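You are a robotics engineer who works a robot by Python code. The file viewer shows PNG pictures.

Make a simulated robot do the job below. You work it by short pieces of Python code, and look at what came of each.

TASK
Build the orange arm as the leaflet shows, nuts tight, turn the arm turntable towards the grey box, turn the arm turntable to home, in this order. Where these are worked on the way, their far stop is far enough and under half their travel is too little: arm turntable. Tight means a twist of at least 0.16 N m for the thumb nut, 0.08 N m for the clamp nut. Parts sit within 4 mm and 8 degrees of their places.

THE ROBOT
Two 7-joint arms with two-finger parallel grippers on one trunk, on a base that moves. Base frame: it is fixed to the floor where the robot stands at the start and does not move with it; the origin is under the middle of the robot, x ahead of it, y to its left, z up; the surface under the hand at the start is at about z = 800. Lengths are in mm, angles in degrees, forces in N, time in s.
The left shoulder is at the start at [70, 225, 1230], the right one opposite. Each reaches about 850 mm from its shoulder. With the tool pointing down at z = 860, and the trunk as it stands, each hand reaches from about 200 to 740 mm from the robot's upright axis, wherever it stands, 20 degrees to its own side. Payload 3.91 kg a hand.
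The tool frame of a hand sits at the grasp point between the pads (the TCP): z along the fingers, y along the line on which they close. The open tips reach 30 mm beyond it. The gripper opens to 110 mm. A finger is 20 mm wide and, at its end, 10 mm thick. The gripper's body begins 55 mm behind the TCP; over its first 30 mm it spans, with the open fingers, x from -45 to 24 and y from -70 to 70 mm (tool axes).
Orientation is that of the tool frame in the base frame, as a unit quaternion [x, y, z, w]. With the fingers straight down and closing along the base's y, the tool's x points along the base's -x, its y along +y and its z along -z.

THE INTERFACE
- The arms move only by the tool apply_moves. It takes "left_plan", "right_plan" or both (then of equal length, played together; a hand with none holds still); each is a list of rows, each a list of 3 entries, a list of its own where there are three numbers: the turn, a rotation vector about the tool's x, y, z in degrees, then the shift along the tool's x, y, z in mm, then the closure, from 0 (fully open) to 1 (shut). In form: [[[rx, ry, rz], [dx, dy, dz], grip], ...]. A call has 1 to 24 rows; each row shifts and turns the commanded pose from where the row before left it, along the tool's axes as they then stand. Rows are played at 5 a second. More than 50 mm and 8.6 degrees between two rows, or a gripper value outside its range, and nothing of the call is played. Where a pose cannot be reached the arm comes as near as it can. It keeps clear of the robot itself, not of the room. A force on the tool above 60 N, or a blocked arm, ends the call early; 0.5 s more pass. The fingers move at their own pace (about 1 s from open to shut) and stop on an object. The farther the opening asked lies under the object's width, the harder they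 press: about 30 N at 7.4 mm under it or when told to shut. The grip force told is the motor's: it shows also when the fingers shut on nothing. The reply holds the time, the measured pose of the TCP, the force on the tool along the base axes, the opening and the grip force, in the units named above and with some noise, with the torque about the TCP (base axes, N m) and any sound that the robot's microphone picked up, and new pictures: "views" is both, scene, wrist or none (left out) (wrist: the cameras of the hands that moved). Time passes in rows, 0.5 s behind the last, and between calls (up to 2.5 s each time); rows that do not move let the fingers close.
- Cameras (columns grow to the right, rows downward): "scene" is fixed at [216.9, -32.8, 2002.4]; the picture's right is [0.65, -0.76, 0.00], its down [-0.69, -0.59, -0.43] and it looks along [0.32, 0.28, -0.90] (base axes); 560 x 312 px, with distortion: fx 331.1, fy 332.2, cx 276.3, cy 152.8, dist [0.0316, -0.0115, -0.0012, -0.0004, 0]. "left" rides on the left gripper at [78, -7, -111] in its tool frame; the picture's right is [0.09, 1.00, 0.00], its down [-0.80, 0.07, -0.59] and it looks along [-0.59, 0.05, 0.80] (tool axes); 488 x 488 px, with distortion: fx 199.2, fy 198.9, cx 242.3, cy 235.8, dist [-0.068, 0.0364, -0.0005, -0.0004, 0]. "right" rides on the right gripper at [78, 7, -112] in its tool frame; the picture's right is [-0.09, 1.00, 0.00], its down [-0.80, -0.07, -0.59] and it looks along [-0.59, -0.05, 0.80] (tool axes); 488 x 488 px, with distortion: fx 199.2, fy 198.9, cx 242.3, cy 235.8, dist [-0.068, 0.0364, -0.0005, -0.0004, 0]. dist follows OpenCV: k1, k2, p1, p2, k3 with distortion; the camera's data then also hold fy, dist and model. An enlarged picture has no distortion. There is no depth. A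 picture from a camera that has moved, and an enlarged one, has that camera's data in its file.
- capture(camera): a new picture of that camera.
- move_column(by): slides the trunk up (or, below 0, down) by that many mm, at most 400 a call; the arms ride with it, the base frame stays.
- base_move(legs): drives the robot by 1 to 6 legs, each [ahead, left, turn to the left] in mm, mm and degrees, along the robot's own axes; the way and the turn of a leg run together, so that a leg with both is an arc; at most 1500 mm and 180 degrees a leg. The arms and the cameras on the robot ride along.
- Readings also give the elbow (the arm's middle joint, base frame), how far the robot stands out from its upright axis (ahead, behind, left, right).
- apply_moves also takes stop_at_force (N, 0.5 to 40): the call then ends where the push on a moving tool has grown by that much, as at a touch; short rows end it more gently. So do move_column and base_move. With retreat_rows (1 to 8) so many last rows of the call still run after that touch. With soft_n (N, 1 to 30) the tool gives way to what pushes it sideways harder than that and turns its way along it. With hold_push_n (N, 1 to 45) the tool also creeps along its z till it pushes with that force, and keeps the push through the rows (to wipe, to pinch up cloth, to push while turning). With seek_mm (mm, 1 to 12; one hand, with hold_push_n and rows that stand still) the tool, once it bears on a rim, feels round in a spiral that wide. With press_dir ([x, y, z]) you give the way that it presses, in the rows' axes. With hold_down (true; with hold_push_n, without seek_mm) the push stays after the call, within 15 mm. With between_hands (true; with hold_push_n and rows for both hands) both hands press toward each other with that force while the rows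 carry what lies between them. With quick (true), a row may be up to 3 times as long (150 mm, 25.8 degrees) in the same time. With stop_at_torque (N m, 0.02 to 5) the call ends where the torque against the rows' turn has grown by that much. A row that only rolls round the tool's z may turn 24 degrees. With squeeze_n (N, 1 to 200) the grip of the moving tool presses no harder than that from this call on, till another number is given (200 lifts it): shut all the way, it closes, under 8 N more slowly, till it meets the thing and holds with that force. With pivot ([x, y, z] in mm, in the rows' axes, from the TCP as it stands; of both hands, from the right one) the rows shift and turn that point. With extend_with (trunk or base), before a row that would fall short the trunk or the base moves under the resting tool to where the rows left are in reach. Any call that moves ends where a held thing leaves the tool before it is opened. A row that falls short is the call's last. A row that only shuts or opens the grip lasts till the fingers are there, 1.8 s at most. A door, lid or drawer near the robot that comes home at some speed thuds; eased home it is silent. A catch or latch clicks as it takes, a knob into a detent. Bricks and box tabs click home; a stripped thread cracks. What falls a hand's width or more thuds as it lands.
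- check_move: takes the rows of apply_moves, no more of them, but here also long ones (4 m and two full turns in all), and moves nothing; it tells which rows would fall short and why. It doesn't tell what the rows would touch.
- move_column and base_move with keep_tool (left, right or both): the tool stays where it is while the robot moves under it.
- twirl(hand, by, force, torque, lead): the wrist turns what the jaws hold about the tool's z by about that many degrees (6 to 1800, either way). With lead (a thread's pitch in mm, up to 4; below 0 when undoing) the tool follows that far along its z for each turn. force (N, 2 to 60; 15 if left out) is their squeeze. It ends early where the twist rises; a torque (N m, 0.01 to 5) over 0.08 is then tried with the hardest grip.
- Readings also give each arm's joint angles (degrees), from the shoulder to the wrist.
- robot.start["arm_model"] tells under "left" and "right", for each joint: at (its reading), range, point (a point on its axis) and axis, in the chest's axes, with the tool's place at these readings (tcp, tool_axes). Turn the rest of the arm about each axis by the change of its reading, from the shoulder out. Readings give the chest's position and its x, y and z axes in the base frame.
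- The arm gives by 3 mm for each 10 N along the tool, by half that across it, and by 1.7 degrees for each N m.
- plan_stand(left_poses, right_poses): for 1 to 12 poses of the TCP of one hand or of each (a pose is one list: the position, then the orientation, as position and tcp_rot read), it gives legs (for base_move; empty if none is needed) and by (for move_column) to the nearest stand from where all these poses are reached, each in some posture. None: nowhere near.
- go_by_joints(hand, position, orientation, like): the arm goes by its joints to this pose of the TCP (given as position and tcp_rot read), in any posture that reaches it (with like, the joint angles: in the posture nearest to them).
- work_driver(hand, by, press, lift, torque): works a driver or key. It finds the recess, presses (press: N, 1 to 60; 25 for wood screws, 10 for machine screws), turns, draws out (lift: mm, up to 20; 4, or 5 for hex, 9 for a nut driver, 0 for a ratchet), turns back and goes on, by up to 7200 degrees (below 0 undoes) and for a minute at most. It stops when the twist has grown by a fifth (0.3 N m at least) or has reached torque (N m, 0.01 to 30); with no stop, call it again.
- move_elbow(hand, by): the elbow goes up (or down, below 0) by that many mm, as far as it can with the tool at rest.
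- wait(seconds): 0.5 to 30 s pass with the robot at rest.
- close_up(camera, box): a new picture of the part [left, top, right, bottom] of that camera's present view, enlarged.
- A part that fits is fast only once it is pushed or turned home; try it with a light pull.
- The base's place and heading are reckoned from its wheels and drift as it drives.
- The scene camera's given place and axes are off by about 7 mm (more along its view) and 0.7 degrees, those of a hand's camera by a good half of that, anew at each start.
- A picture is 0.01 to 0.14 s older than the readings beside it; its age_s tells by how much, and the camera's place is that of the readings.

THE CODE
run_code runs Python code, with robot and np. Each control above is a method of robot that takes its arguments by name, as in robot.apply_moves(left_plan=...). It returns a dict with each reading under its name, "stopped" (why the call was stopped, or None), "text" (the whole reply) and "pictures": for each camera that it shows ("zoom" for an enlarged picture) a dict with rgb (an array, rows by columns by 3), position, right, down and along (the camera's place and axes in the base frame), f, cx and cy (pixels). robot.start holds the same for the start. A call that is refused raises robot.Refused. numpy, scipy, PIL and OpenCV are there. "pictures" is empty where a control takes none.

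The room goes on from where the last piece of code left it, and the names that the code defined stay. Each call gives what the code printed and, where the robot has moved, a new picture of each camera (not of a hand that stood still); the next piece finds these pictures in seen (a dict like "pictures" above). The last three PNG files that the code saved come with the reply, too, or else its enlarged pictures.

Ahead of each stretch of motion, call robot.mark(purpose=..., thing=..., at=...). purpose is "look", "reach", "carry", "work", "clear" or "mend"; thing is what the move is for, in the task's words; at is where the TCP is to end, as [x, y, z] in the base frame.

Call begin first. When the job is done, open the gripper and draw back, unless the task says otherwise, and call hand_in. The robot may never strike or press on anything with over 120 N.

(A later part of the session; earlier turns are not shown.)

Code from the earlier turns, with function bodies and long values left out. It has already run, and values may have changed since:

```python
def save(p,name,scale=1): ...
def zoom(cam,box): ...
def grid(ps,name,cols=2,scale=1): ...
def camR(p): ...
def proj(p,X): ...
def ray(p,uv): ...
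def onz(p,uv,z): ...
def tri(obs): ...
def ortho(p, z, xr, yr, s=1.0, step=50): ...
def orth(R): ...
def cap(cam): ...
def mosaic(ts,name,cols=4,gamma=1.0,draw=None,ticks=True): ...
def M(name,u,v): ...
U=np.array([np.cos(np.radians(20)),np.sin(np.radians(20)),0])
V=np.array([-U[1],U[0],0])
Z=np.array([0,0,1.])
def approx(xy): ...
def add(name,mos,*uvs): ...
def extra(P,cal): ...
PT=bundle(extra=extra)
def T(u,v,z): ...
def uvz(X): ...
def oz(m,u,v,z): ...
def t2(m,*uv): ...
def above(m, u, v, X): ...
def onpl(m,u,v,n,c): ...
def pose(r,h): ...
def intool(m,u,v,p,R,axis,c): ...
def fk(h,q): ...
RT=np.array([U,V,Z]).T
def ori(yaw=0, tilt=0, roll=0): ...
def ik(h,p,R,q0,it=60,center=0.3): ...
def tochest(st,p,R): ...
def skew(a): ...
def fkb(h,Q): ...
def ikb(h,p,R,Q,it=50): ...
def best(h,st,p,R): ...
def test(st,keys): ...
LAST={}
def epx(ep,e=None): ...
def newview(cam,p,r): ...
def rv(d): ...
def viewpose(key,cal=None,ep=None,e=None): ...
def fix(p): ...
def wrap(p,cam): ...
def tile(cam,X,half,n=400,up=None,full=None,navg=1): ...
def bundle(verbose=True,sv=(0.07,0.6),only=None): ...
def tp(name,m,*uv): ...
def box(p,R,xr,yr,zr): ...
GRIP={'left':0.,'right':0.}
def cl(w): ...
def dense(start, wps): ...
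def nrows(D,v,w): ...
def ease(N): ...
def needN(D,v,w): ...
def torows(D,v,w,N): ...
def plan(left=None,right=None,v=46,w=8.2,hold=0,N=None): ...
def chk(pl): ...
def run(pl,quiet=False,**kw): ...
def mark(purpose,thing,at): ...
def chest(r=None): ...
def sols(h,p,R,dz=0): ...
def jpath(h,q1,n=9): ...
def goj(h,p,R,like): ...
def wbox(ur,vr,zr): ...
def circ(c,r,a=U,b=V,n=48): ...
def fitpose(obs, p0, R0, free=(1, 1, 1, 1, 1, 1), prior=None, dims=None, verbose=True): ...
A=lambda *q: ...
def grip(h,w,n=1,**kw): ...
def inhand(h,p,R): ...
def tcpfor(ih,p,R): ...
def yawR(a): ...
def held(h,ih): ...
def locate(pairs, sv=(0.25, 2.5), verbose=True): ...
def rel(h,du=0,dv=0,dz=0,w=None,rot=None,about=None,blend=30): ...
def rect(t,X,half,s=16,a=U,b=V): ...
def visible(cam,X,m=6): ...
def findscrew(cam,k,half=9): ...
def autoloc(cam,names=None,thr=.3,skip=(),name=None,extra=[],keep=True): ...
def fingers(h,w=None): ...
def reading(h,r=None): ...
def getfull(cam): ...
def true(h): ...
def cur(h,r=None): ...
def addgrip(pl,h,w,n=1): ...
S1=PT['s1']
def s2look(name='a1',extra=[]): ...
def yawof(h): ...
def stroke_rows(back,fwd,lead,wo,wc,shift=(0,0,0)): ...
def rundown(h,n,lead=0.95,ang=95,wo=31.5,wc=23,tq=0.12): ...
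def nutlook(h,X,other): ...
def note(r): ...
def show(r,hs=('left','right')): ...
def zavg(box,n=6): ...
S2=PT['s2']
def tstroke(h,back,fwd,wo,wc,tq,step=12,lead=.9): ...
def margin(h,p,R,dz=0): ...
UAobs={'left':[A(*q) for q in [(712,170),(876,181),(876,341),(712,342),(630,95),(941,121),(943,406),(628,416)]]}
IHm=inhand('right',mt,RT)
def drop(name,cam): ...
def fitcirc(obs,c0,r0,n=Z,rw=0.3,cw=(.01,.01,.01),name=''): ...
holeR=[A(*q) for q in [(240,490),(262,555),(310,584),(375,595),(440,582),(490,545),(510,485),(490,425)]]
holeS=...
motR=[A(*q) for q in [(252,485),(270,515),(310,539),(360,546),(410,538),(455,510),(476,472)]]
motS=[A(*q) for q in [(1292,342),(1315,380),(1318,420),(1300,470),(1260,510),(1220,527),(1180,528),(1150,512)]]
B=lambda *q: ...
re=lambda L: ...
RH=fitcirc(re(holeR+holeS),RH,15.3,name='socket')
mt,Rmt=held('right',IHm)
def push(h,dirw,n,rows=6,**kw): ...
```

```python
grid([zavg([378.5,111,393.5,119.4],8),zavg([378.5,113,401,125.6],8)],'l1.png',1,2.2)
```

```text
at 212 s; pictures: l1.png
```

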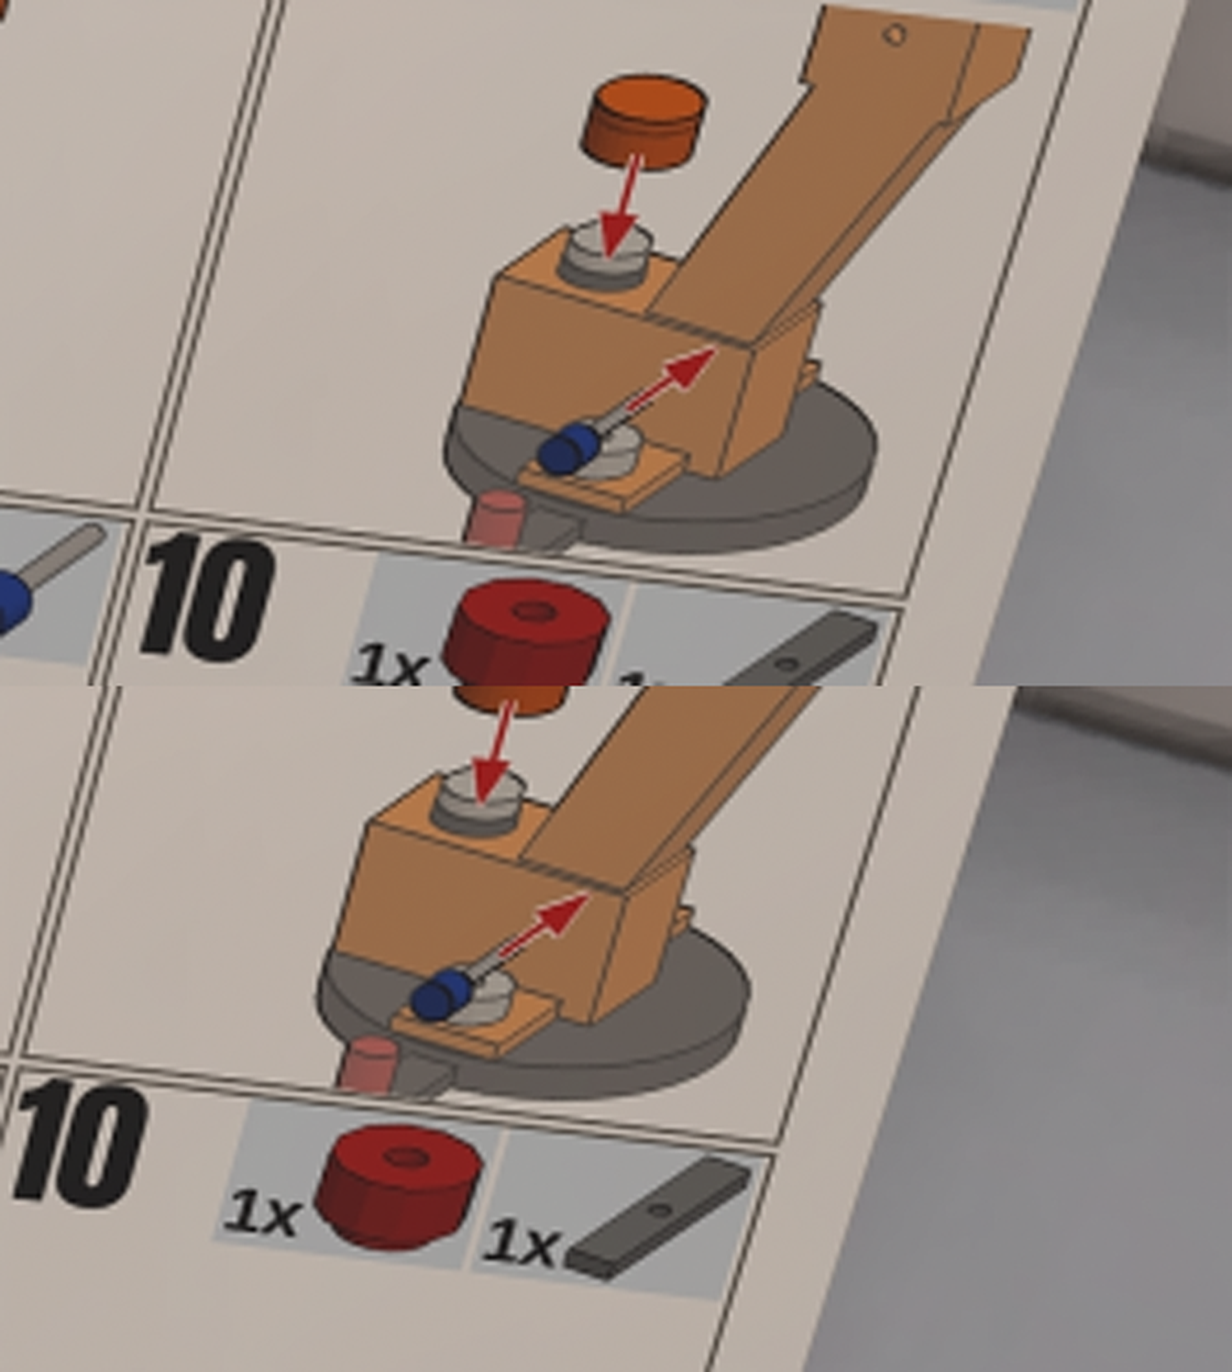

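```python
p,R=true('right'); mark('clear','motor',p+Z*60)
grip('right',40,quiet=True)
TH=35; Rpin=ori(90,TH)
def pingrasp(P,x0=5,d=10): return P-Z*d-Rpin@np.array([x0,0,30])
Gp=pingrasp(PT['p1']); Hp=Gp-Rpin[:,2]*140; print(uvz(Gp),uvz(Hp))
pl_=plan(right=[(p-R[:,2]*60,R,40,30),(T(560,90,1030),ori(90,25),34,60),(Hp,Rpin,30)]); r=chk(pl_)
if 'would fall short' not in r['text']:
    mark('reach','pin',Gp); run(pl_)
PT['rs3']=T(805.5,668.4,808.8)
mosaic([tile('left',PT['s3'],14,up=U),tile('left',PT['bar'],14,up=U),tile('left',PT['rs3'],14,up=U),tile('scene',PT['s3'],14,up=U),tile('scene',T(741,595.8,1004),40,up=U),tile('right',T(627,234,925),50,up=Z),tile('scene',T(627,234,925),40,up=U),tile('scene',T(741,637,850),45,up=U)],'a1',4,gamma=.8)
```

```text
[482.88  44.4  884.47] [482.88 -35.9  999.15]
10 rows: every row is in reach
t 216.2 right uvz [480.32 -35.74 996.14] z [ 0.01  0.57 -0.82] x [-0.   -0.82 -0.57] w 30.9 gf 0.1 F [0.36 0.4  0.1 ] M [-0.01 -0.01 -0.03] q [  76   74 -110  123  -41    6   37]
at 216 s; pictures: scene, right, a1.png
```

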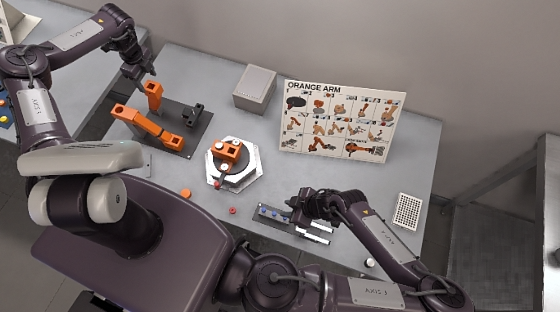

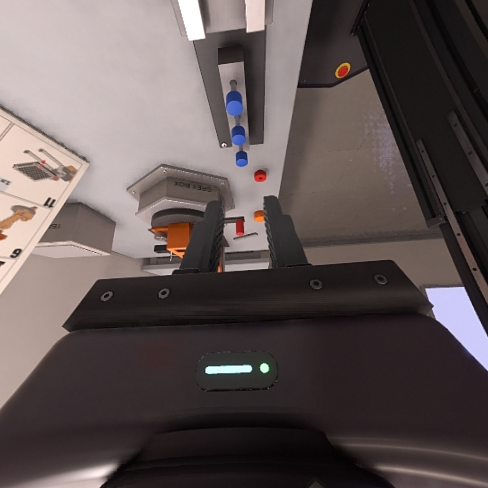

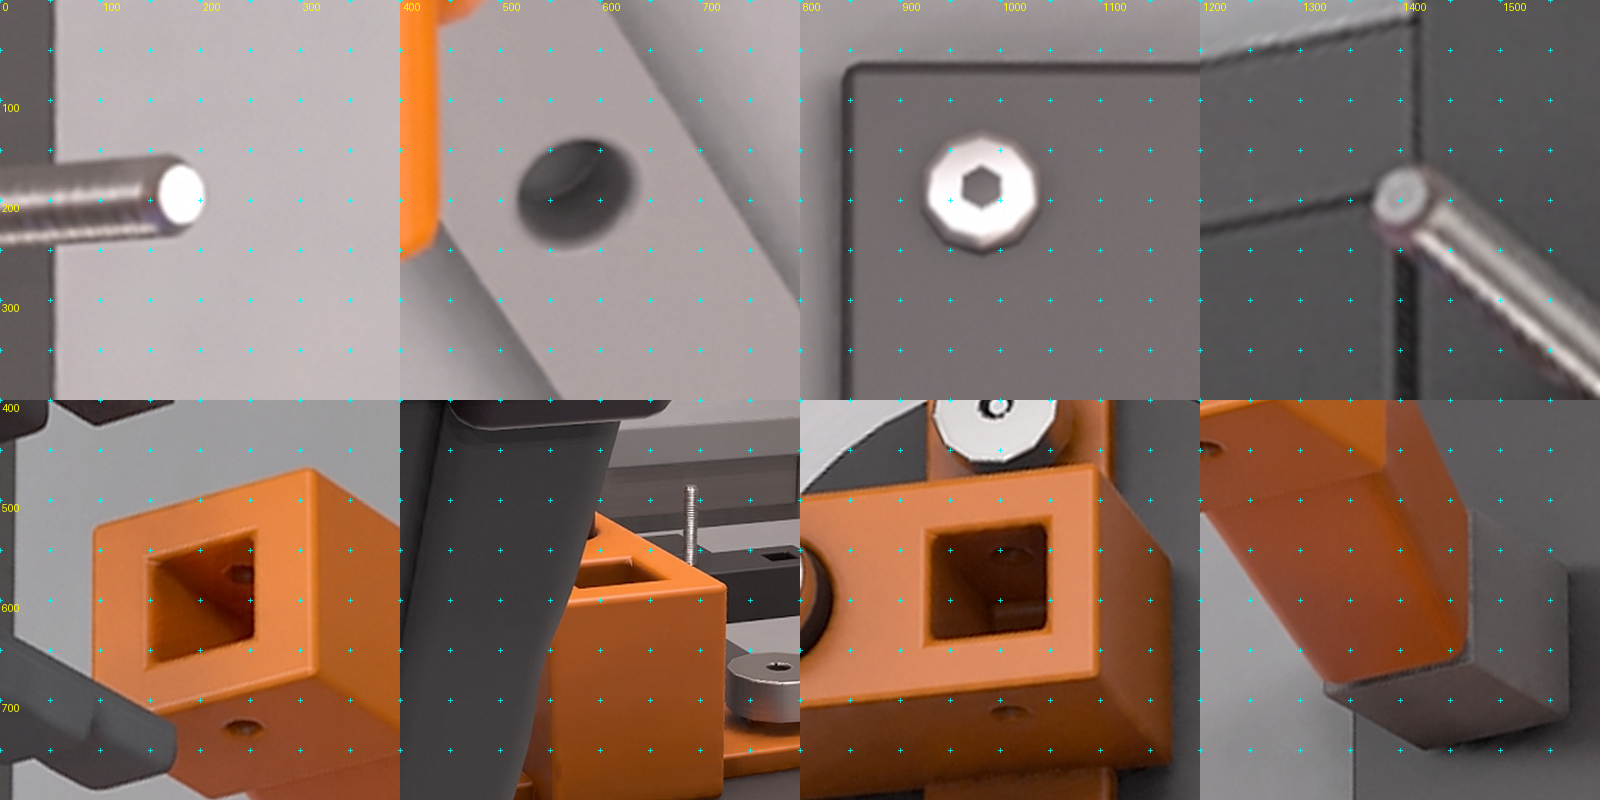

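```python
locate([(PT['s3'],A(181,195)),(PT['bar'],A(576,193)),(PT['rs3'],A(981,187))],sv=(.15,1.5))
L=re(UAobs['left']); Sx=[A(*q) for q in [(145,559),(258,527),(258,638),(145,671)]]
sq=[]
for a_,b_ in zip(L[:4],Sx):
    X,e=tri([a_,b_]); sq.append(X); print(uvz(X),e)
UAtop=np.mean(sq,0); print('UA top socket',uvz(UAtop))
print([uvz(onz(*o,UAtop[2])) for o in L[4:]])
SQ=np.array([oz('a1',*q,933.2) for q in [(924,527),(1052,515),(1053,632),(923,647)]]); print(uvz(SQ),uvz(SQ.mean(0))); SQ1=SQ.mean(0)
print('pin hole 1',uvz(onpl('a1',1010,712,U,604.6)))
print('stand',uvz(oz('a1',1323,683,851.5)),uvz(oz('a1',1472,658,851.5)),uvz(oz('a1',1470,510,851.5)),'bottom',uvz(oz('a1',1568,716,806.3)),uvz(oz('a1',1428,749,806.3)),uvz(oz('a1',1568,568,806.3)))
```

```text
view shift uvz [-0.43 -0.84  0.1 ] rot [-0.09  0.05  0.07] res [0.15 0.09 0.15]
[ 754.35  609.71 1003.18] [0.49, 0.49]
[ 754.27  582.23 1002.97] [0.44, 0.44]
[ 729.62  582.26 1003.11] [0.11, 0.11]
[ 729.4   609.55 1003.23] [0.29, 0.29]
UA top socket [ 741.91  595.94 1003.12]
[array([ 764.85,  622.  , 1003.12]), array([ 765.01,  570.16, 1003.12]), array([ 719.38,  570.14, 1003.12]), array([ 719.32,  621.93, 1003.12])]
[[641.05 247.28 933.2 ]
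 [640.48 220.52 933.2 ]
 [615.59 220.39 933.2 ]
 [615.42 247.37 933.2 ]] [628.14 233.89 933.2 ]
pin hole 1 [604.6  233.25 920.37]
stand [724.42 656.5  851.5 ] [722.19 616.92 851.5 ] [757.87 617.28 851.5 ] bottom [723.31 619.36 806.3 ] [722.86 657.12 806.3 ] [759.59 618.96 806.3 ]
at 216 s; pictures: none, as the robot has not moved
```

```python
Gu=UAtop+T(0,1,-2); Ru=ori(-90)
mark('reach','upper arm link',Gu)
run(plan(left=[(Gu+Z*25,Ru,62,10),(Gu,Ru,58)],v=16))
mosaic([tile('left',PT['s3'],14,up=U),tile('left',PT['bar'],14,up=U),tile('left',PT['rs3'],14,up=U),tile('left',UAtop,35,up=U)],'a1',4,gamma=.8,draw=fingers('left'))
```

```text
t 218.3 left uvz [ 742.73  597.03 1001.31] z [ 0.01 -0.   -1.  ] x [ 0.  1. -0.] w 58.3 gf 0.1 F [0.42 0.27 0.6 ] M [ 0.01 -0.04  0.  ] q [  94   54 -124   60  -63   17   15]
at 218 s; pictures: scene, left, a1.png
```

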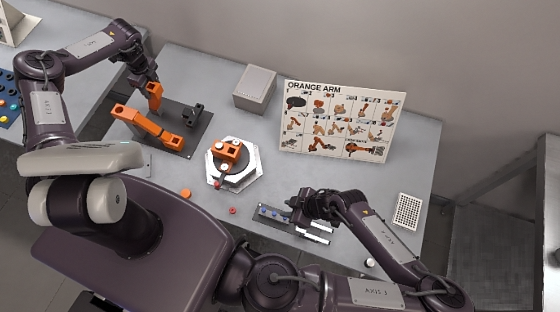

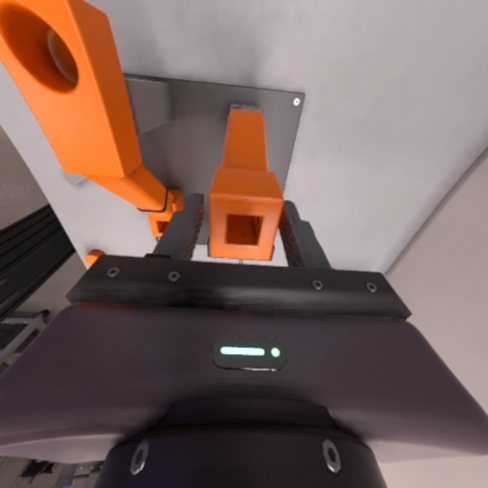

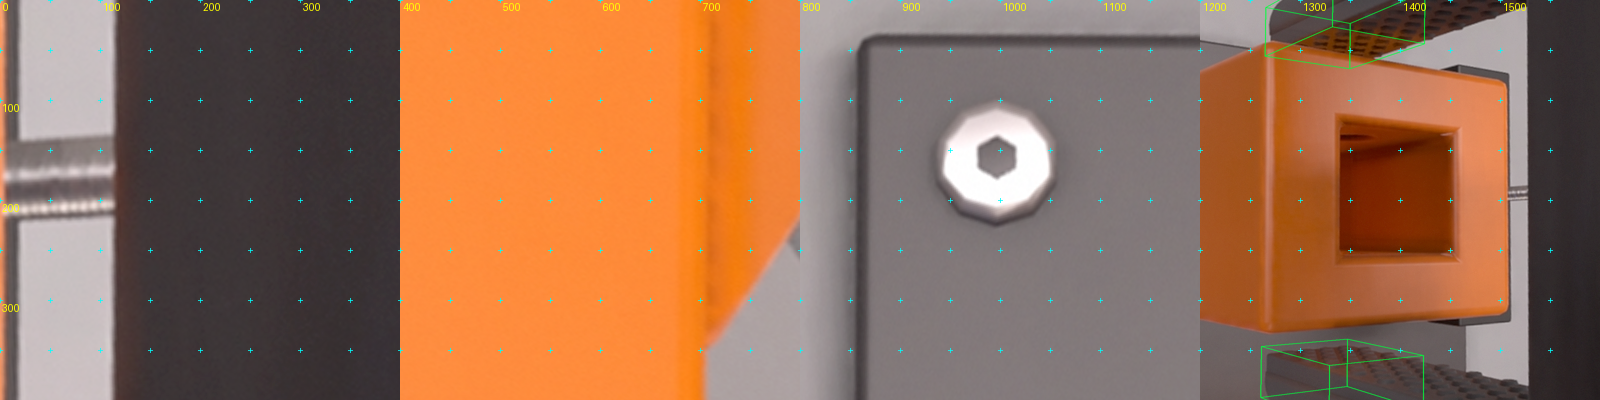

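```python
locate([(PT['rs3'],A(997,157))]+[(X,A(*q)) for X,q in zip(sq,[(1336,113),(1461,126),(1462,262),(1335,264)])],sv=(.15,1.5))
p,R=true('left'); d=R.T@(UAtop-p); print(uvz(p),d,uvz(R[:,2]*100))
run({'left_plan':[[[0,0,0],[0,float(d[1]),0],cl(52)],[[0,0,0],[0,0,0],1.0]]})
t1=tile('left',UAtop,35,n=533,up=U); t2=tile('left',PT['rs3'],14,n=533,up=U); t3=tile('left',T(741,640,850),35,n=533,up=U)
mosaic([t1,t2,t3],'a1',3,gamma=.8)
```

```text
view shift uvz [-0.98  0.18 -0.86] rot [-0.08  0.31  0.08] res [0.15 0.24 0.31 0.3  0.1 ]
[ 741.24  597.05 1000.52] [-1.13  0.67 -2.6 ] [   0.     -0.26 -100.  ]
t 219.8 left uvz [ 743.31  596.29 1001.61] z [ 0. -0. -1.] x [-0.  1. -0.] w 46.2 gf 30.1 F [-0.35 -0.09  0.4 ] M [-0.04 -0.01 -0.02] q [  94   54 -124   60  -63   17   15]
at 220 s; pictures: scene, left, a1.png
```

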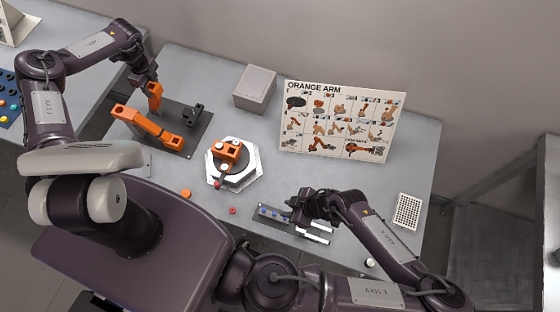

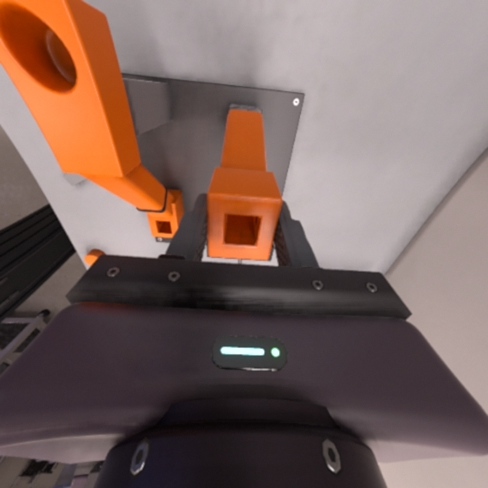

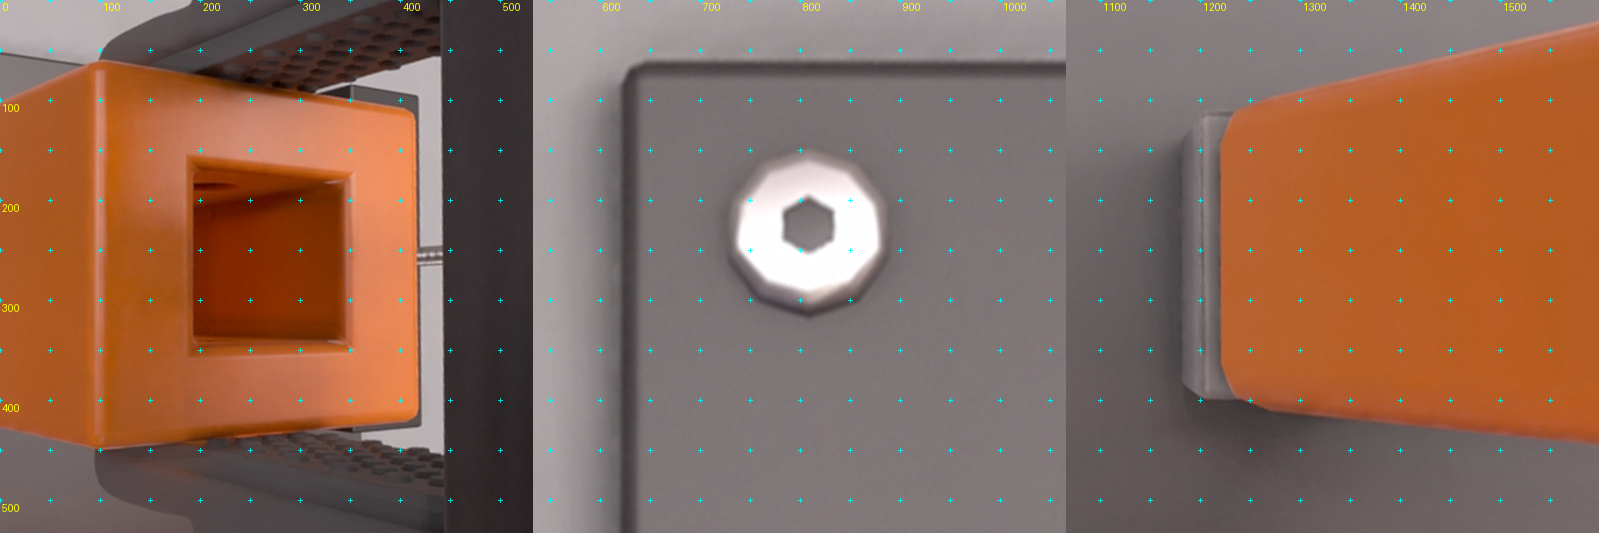

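```python
locate([(PT['rs3'],A(808,224))]+[(X,A(*q)) for X,q in zip(sq,[(187,154),(356,172),(356,352),(186,357)])],sv=(.15,1.5))
ten=T(741.3,638,821.5); IHu=inhand('left',ten,RT); IHut=inhand('left',UAtop,RT); print(IHu[0],IHut[0])
SQ1=T(627.7,233.7,933.2)
Pp,Rp=tcpfor(IHu,SQ1+Z*9,RT); print(uvz(Pp))
mark('carry','upper arm link',Pp-Z*39)
r=run(plan(left=[rel('left',0,0,38)],v=5),stop_at_force=15)
if not r['stopped']:
    p,R=true('left')
    pl_=plan(left=[(p+T(0,-25,85),R,None,60),(T(700,330,1150),Rp,None,80),(Pp+T(0,0,22),Rp,None,15),(Pp,Rp)]); r=chk(pl_)
    if 'would fall short' not in r['text']: run(pl_)
autoloc('left',thr=.55); autoloc('right',thr=.55)
tb,Rt=held('left',IHu); print(uvz(tb))
dr=box(tb,Rt,(-11.5,11.5),(-11.5,11.5),(0,30))
mosaic([tile('right',SQ1+Z*20,45,n=800,up=Z),tile('scene',SQ1+Z*15,45,n=800,up=Z,navg=2)],'a1',2,gamma=.8,draw=dr)
```

```text
view shift uvz [-0.65  0.6  -1.6 ] rot [-0.04  0.21  0.07] res [0.09 0.15 0.1  0.2  0.03]
[ 41.43  -0.77 178.48] [-0.89 -0.45 -3.08]
[ 628.75  192.52 1120.74]
t 222.1 left uvz [ 743.95  596.6  1039.61] z [ 0. -0. -1.] x [-0.  1. -0.] w 46.2 gf 30.1 F [ 0.61 -0.65 -1.3 ] M [0.   0.01 0.02] q [  99   55 -123   62  -68   16   14]
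13 rows: every row is in reach
t 225.9 left uvz [ 627.39  192.47 1118.69] z [ 0.  0. -1.] x [-0.  1.  0.] w 46.2 gf 29.3 F [-0.26 -0.12 -1.6 ] M [-0.06  0.    0.01] q [ 112   24 -116  105  -68   15   85]
  h1 score 0.22 [-2.53  0.24] no
  h2 score 0.03 [-5.46  2.79] no
  h3 score 0.12 [3.98 2.93] no
  h4 score 0.39 [0.42 2.04] no
  h5 score 0.72 [0.01 1.78] 
  h6 score 0.67 [-0.19  1.86] 
  rs1 score 0.61 [0.11 1.92] 
view shift uvz [-0.08 -0.86 -0.08] rot [-0.13 -0.02 -0.01] res [0.09 0.13 0.05]
  h1 score 0.79 [-0.99  0.81] 
  h2 score 0.65 [-0.9   0.86] 
  h3 score 0.72 [-1.17  0.6 ] 
  h4 score 0.11 [ 3.34 -7.01] no
  h5 score 0.03 [-1.56  6.62] no
  h6 score 0.72 [-1.23  0.73] 
  rs1 score 0.78 [-0.94  0.86] 
  rs2 score 0.01 [-5.2   6.02] no
  rs3 score 0.01 [ 6.13 -3.42] no
view shift uvz [ 0.39 -0.65 -0.58] rot [ 0.05 -0.08 -0.07] res [0.05 0.05 0.04 0.04 0.03]
[626.83 232.57 940.24]
at 226 s; pictures: scene, left, a1.png
```

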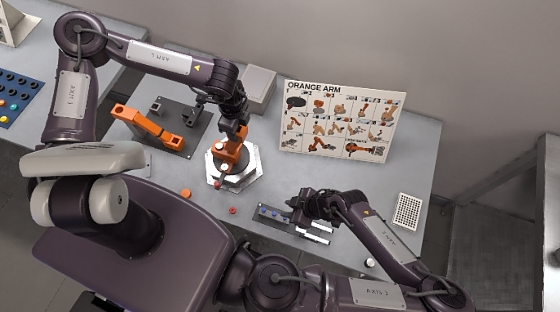

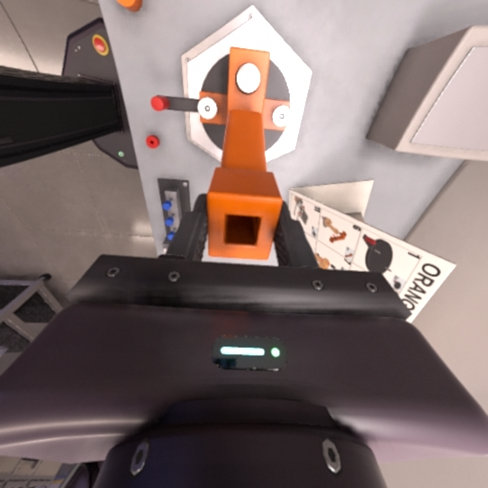

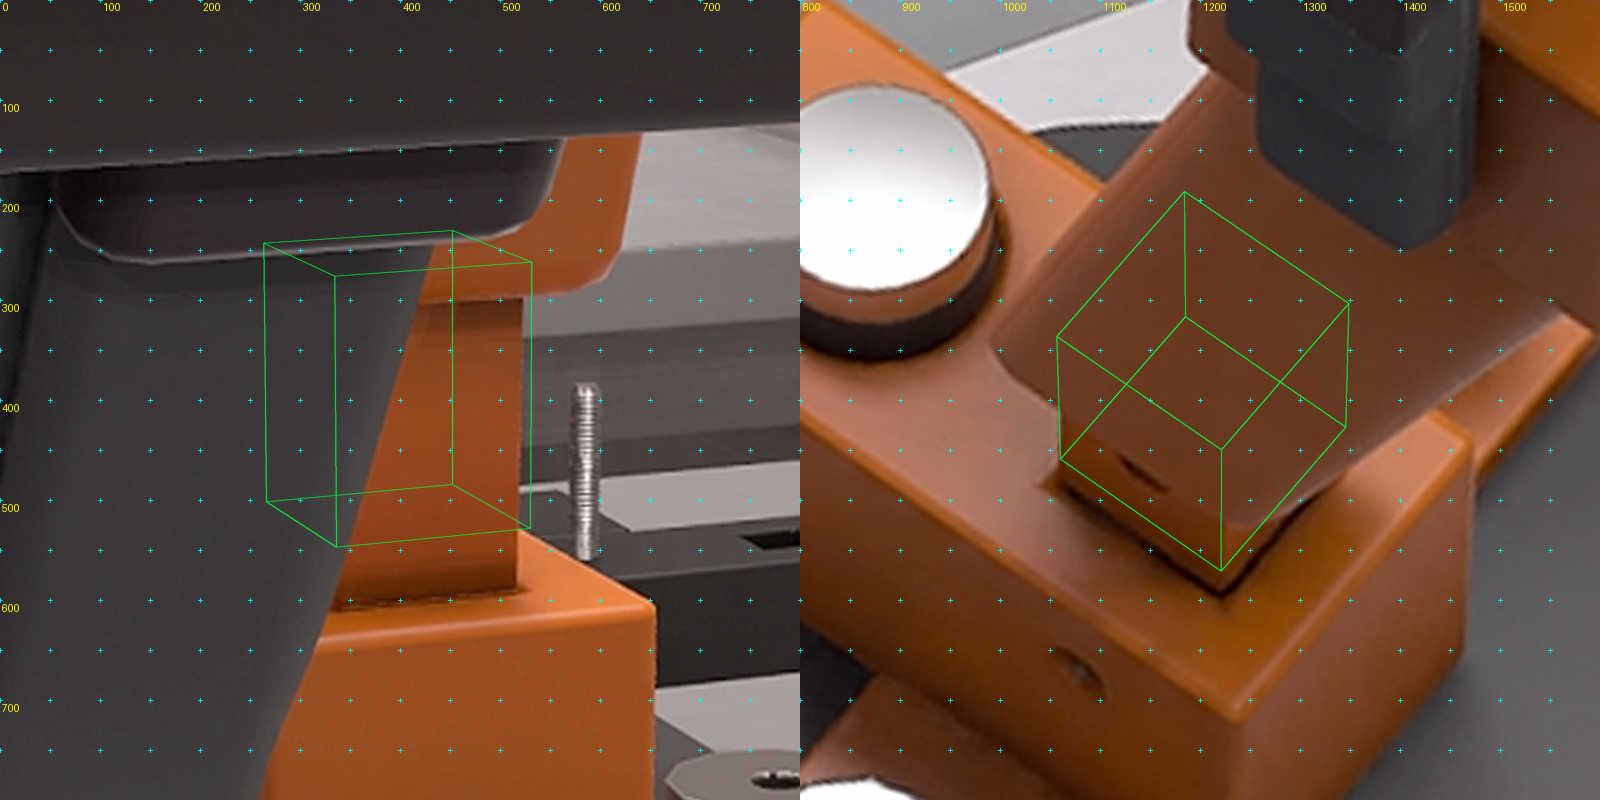

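```python
print(uvz(above('a1',1221,587,SQ1+T(-11.3,-11.3,0))),uvz(onpl('a1',516,588,V,233.7-11.5)),uvz(onpl('a1',522,298,V,233.7-12.5)))
tb=SQ1+Z*0.5
run(plan(left=[rel('left',0,0,-5,rot=(-1.5,0,0),about=tb,blend=2),rel('left',0,0,-42,rot=(-1.5,0,0),about=tb)],v=4.5),stop_at_force=8)
autoloc('left',['h5','h6','rs1'],thr=.55); print(uvz(held('left',IHut)[0]))
mosaic([tile('right',SQ1+Z*0,45,n=800,up=Z),tile('scene',SQ1-Z*5,45,n=800,up=Z,navg=2)],'a1',2,gamma=.8)
```

```text
[616.4 222.4 932.7] [637.17 222.2  933.2 ] [637.23 221.2  966.29]
  || stopped in row 12 (left hand): the force on the tool changed by as much as was asked; the commanded pose now lies on the row's line, as far along as the tool got
t 228.9 left uvz [ 626.82  198.83 1085.69] z [ 0.   -0.02 -1.  ] x [ 0.    1.   -0.02] w 46.2 gf 29.9 F [ 0.61 -0.65 -1.9 ] M [-0.02 -0.2  -0.03] q [ 108   25 -118  105  -65   11   83]
  h5 score 0.74 [-0.06  1.99] 
  h6 score 0.76 [-0.17  1.97] 
  rs1 score 0.60 [0.25 2.35] 
view shift uvz [ 0.08 -0.87  0.16] rot [-0.17 -0.   -0.03] res [0.06 0.1  0.04]
[ 626.42  196.83 1089.19]
at 229 s; pictures: scene, left, a1.png
```

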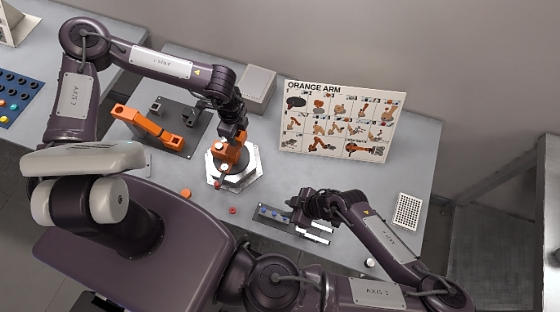

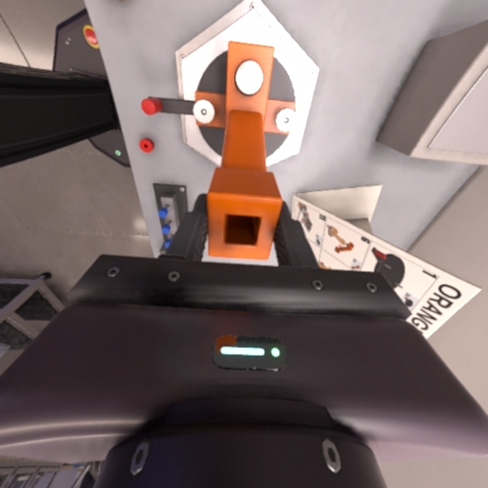

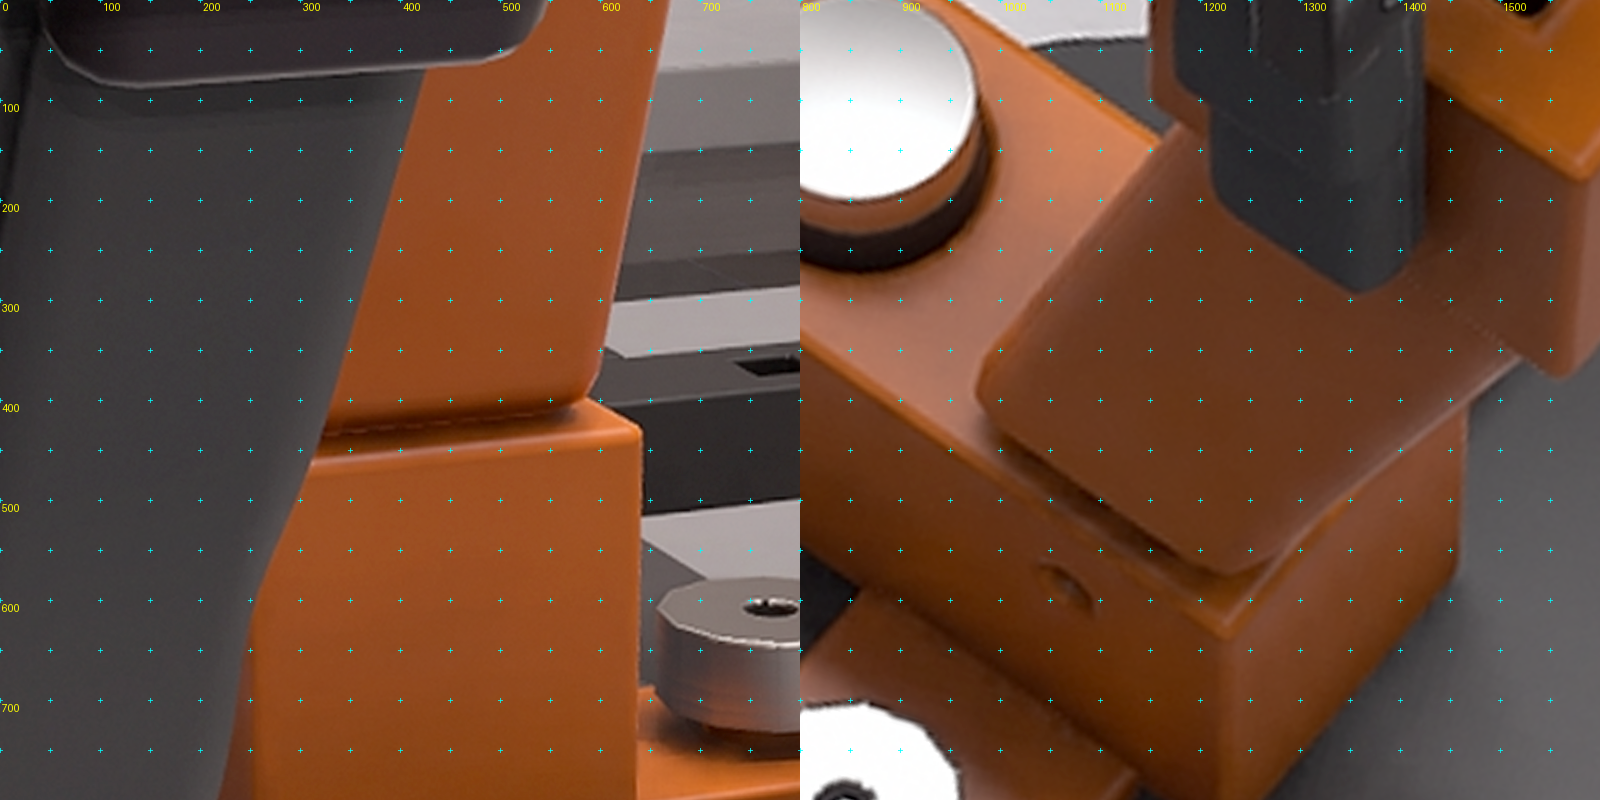

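```python
mark('work','upper arm link',true('left')[0]-Z*1)
r=push('left',-Z,14)
autoloc('left',['h5','h6','rs1'],thr=.55); print(uvz(held('left',IHut)[0]))
mosaic([tile('right',SQ1+Z*0,45,n=800,up=Z),tile('scene',SQ1-Z*5,45,n=800,up=Z,navg=2)],'a1',2,gamma=.8)
```

```text
t 230.2 left uvz [ 627.03  197.06 1086.49] z [ 0.   -0.02 -1.  ] x [ 0.    1.   -0.02] w 46.2 gf 29.8 F [ 0.13  0.12 11.37] M [ 0.2  -0.13  0.01] q [ 108   25 -118  104  -65   11   83]
  h5 score 0.74 [0.99 1.14] 
  h6 score 0.72 [0.46 1.28] 
  rs1 score 0.60 [0.2  0.95] 
view shift uvz [-0.63 -0.42 -0.9 ] rot [-0.09  0.01  0.12] res [0.09 0.11 0.03]
[ 626.08  195.67 1088.8 ]
at 230 s; pictures: scene, a1.png
```

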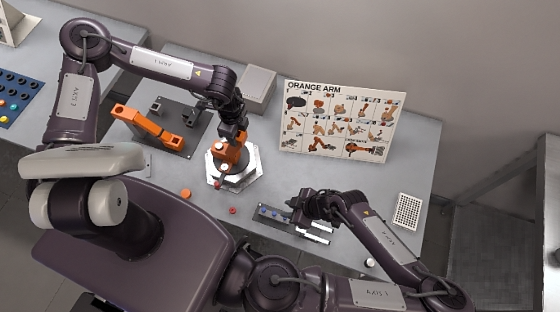

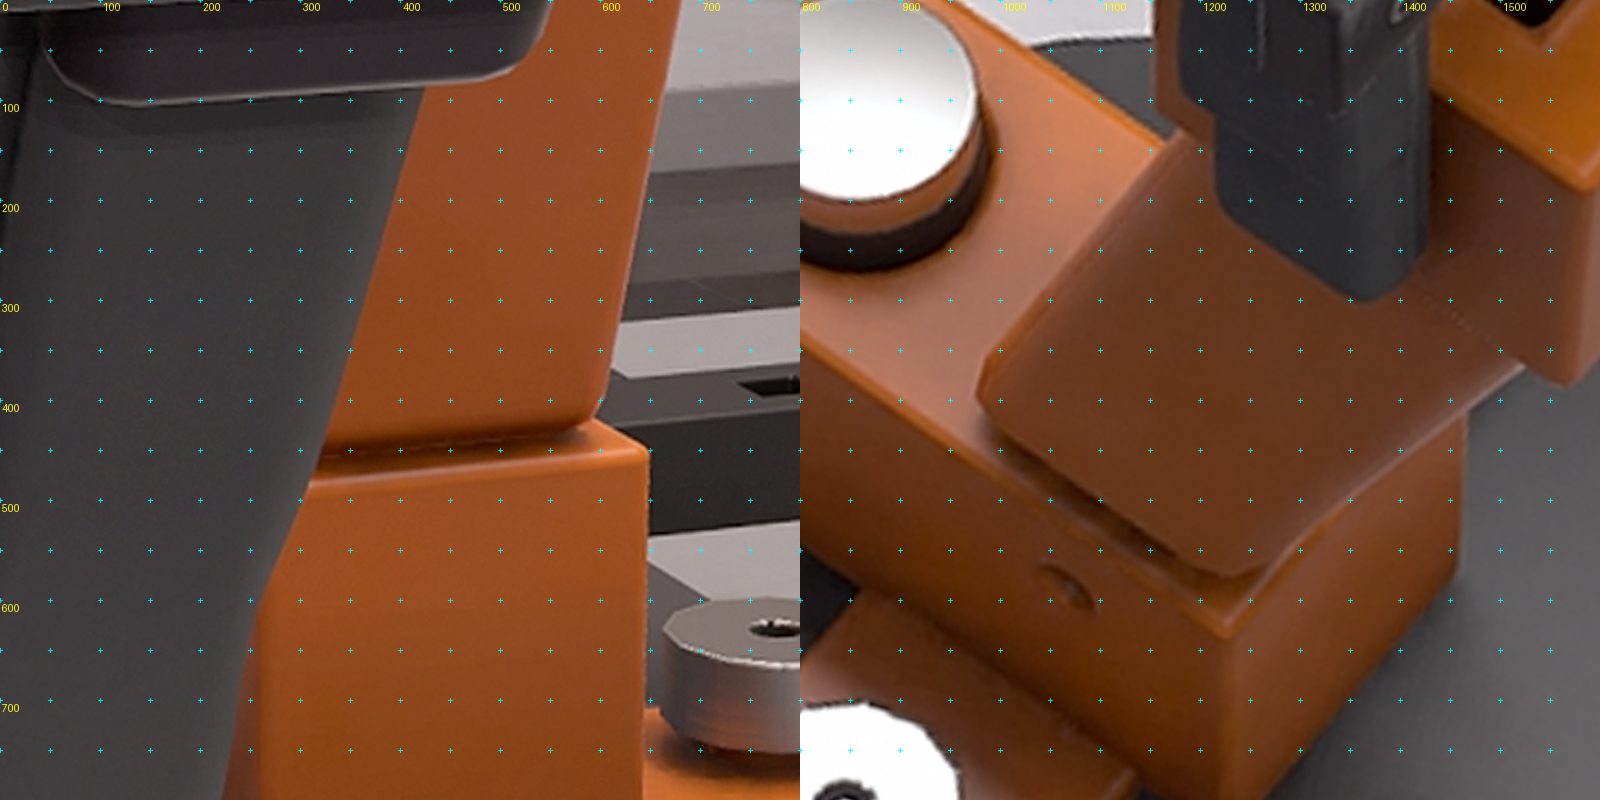

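```python
p,R=true('left'); mark('clear','upper arm link',p+Z*55)
grip('left',60,quiet=True)
C1=T(452.4,360.5,820.66); Rc=ori(-90,8); Gc=C1-Z*13-30*Rc[:,2]
pl_=plan(left=[(p+Z*62,R,60,20),(T(520,320,1130),ori(-90,4),58,70),(Gc-Rc[:,2]*100,Rc,56,40),(Gc-Rc[:,2]*32,Rc,54)]); r=chk(pl_)
if 'would fall short' not in r['text']:
    mark('reach','cap',Gc); run(pl_)
autoloc('left',thr=.55)
mosaic([tile('left',C1,30,n=533,up=Z),tile('scene',T(627,281,946),25,n=533,up=U),tile('scene',T(627,193,1088),35,n=533,up=U)],'a1',3,gamma=.8,draw=[circ(C1,18)])
```

```text
13 rows: every row is in reach
t 234.9 left uvz [450.37 369.04 862.09] z [-0.01 -0.15 -0.99] x [-0.    0.99 -0.15] w 54.8 gf 0.0 F [-0.09  0.03 -0.3 ] M [-0.02  0.02 -0.03] q [  66   66 -124  116  -34  -24   42]
  h4 score 0.66 [0.11 1.38] 
  h5 score 0.76 [-0.06  1.66] 
  h6 score 0.11 [-6.23 -2.01] no
  rs2 score 0.68 [0.18 1.4 ] 
view shift uvz [-0.28 -1.41  0.55] rot [-0.02  0.08  0.04] res [0.05 0.09 0.03]
at 235 s; pictures: scene, left, a1.png
```

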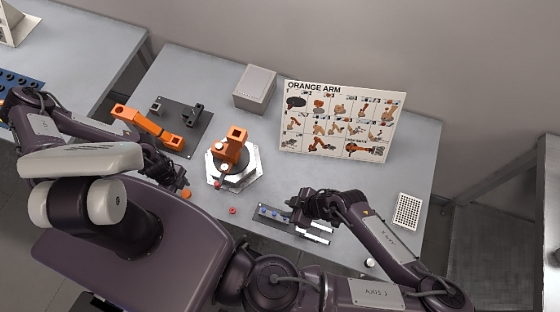

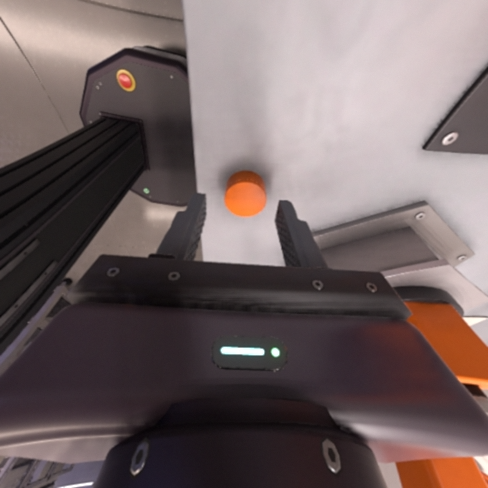

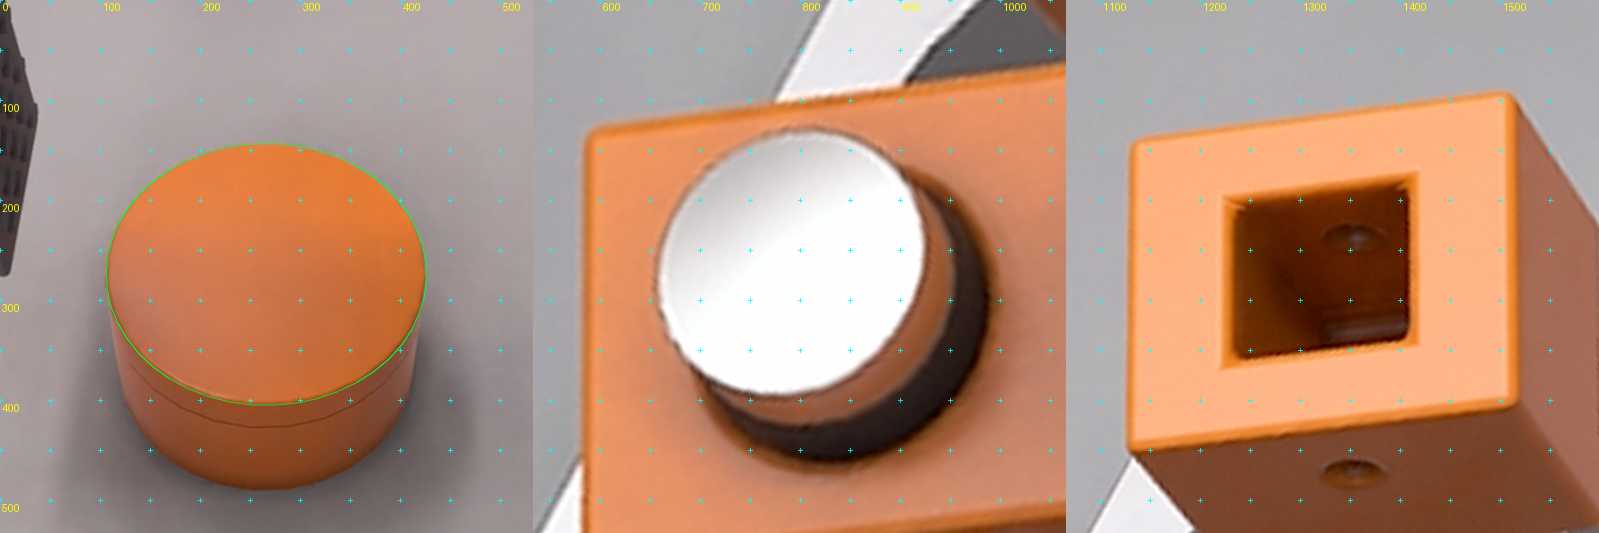

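```python
MT1=oz('a1',791,262,946.7); print('motor top',uvz(MT1),'UA socket',uvz(np.mean([oz('a1',*q,1088.3) for q in [(1221,197),(1419,171),(1419,345),(1221,369)]],0)))
run(addgrip(plan(left=[(Gc,Rc,48)],v=12),'left',0))
autoloc('left',['h4','h5','rs2'],thr=.55)
t_in=tile('left',C1,30,n=533,up=Z); pC,RC=true('left')
ok=33<LAST['r']['left_width']<38
Pp=Gc+(MT1+Z*(20+8)-C1)
pl_=plan(left=[(pC+T(0,0,150),Rc,None,80),(Pp+T(-30,25,22),Rc,None,25),(Pp,Rc)]); r=chk(pl_)
if ok and 'would fall short' not in r['text']:
    mark('carry','cap',Pp-Z*21); run(pl_)
autoloc('left',thr=.55); p,R=true('left'); ct=p+R@(RC.T@(C1-pC)); print(uvz(ct))
mosaic([t_in,tile('left',MT1+Z*10,35,n=533,up=Z),tile('scene',MT1+Z*10,35,n=533,up=Z,navg=2)],'a1',3,gamma=.8,draw=[circ(ct,18),circ(ct-Z*20,18),circ(MT1,13.2)])
```

```text
motor top [627.22 281.54 946.7 ] UA socket [ 626.5   194.61 1088.3 ]
t 236.9 left uvz [452.   365.04 836.49] z [ 0.   -0.13 -0.99] x [-0.    0.99 -0.13] w 34.4 gf 29.9 F [0.45 0.37 2.9 ] M [ 0.   -0.08  0.03] q [  63   61 -124  112  -31  -25   42]
  h5 score 0.74 [-1.27  0.74] 
  rs2 score 0.67 [-0.79  0.3 ] 
view shift uvz [-0.06 -0.11  0.55] rot [-0.06 -0.04  0.04] res [0.04 0.04]
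9 rows: every row is in reach
t 239.2 left uvz [627.02 286.15 990.87] z [-0.   -0.14 -0.99] x [ 0.    0.99 -0.14] w 34.4 gf 29.9 F [ 0.13  0.06 -0.3 ] M [ 0.04 -0.    0.02] q [  86   47 -108  104  -63   -4   61]
  h1 score 0.09 [3.78 4.81] no
  h2 score 0.00 [7.15 7.  ] no
  h3 score 0.20 [ 3.17 -3.6 ] no
  h4 score 0.90 [-0.57  1.06] 
  h5 score 0.95 [-0.41  1.39] 
  h6 score 0.79 [-0.47  1.42] 
  rs1 score 0.68 [-0.53  3.25] 
view shift uvz [ 0.64  0.2  -0.18] rot [-0.31  0.06  0.14] res [0.04 0.12 0.19 0.11]
[628.05 281.33 974.75]
at 239 s; pictures: scene, left, a1.png
```

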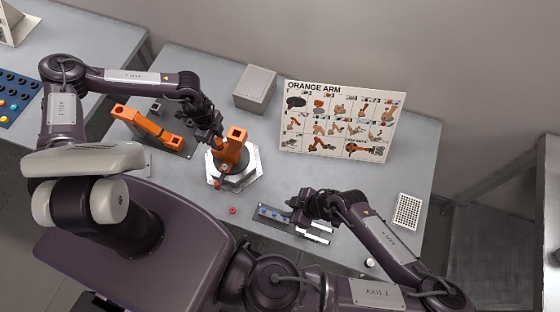

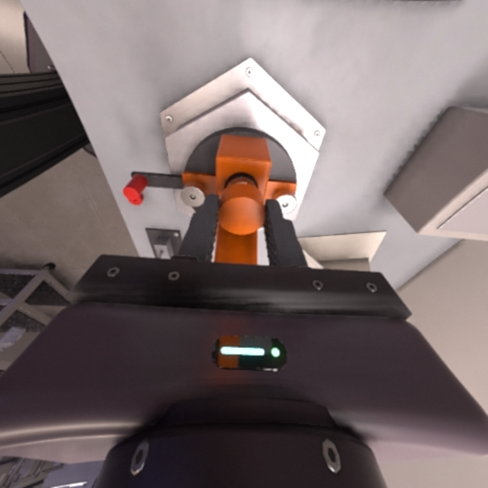

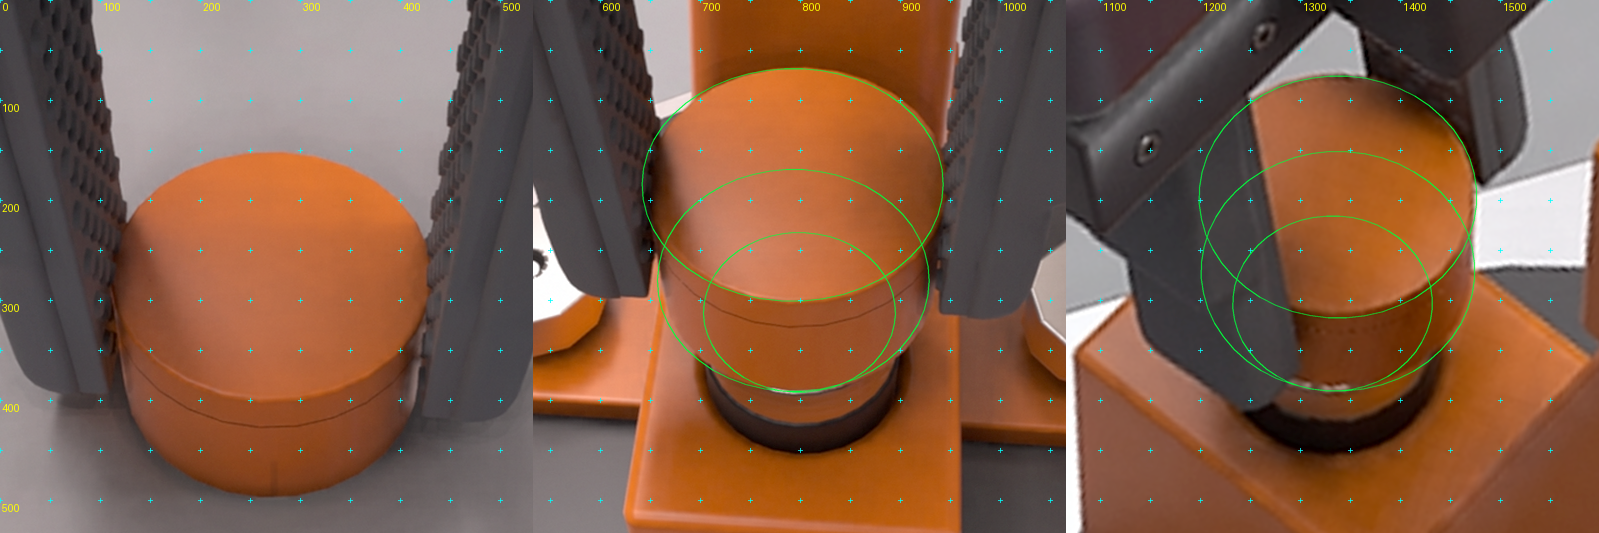

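```python
IHc=inhand('left',ct,RT)
run(plan(left=[rel('left',-1.1,0,-3,blend=1),rel('left',-1.1,0,-27)],v=3.5),stop_at_force=6)
autoloc('left',['h4','h5','h6'],thr=.55); ct=held('left',IHc)[0]; print(uvz(ct))
mosaic([tile('left',MT1-Z*3,35,n=700,up=Z),tile('scene',MT1-Z*3,35,n=700,up=Z,navg=2)],'a1',2,gamma=.8)
```

```text
|| stopped in row 8 (left hand): the force on the tool changed by as much as was asked; the commanded pose now lies on the row's line, as far along as the tool got
t 241.3 left uvz [626.89 286.09 974.37] z [-0.   -0.14 -0.99] x [ 0.    0.99 -0.14] w 34.4 gf 30.0 F [ 0.36  0.4  -0.2 ] M [0.02 0.02 0.02] q [  84   46 -109  103  -61   -5   60]
  h4 score 0.88 [0.22 0.98] 
  h5 score 0.97 [0.19 1.39] 
  h6 score 0.79 [-0.13  1.26] 
view shift uvz [-0.25 -1.18 -0.58] rot [-0.03 -0.02  0.08] res [0.07 0.11 0.04]
[627.08 280.43 957.4 ]
at 241 s; pictures: scene, left, a1.png
```

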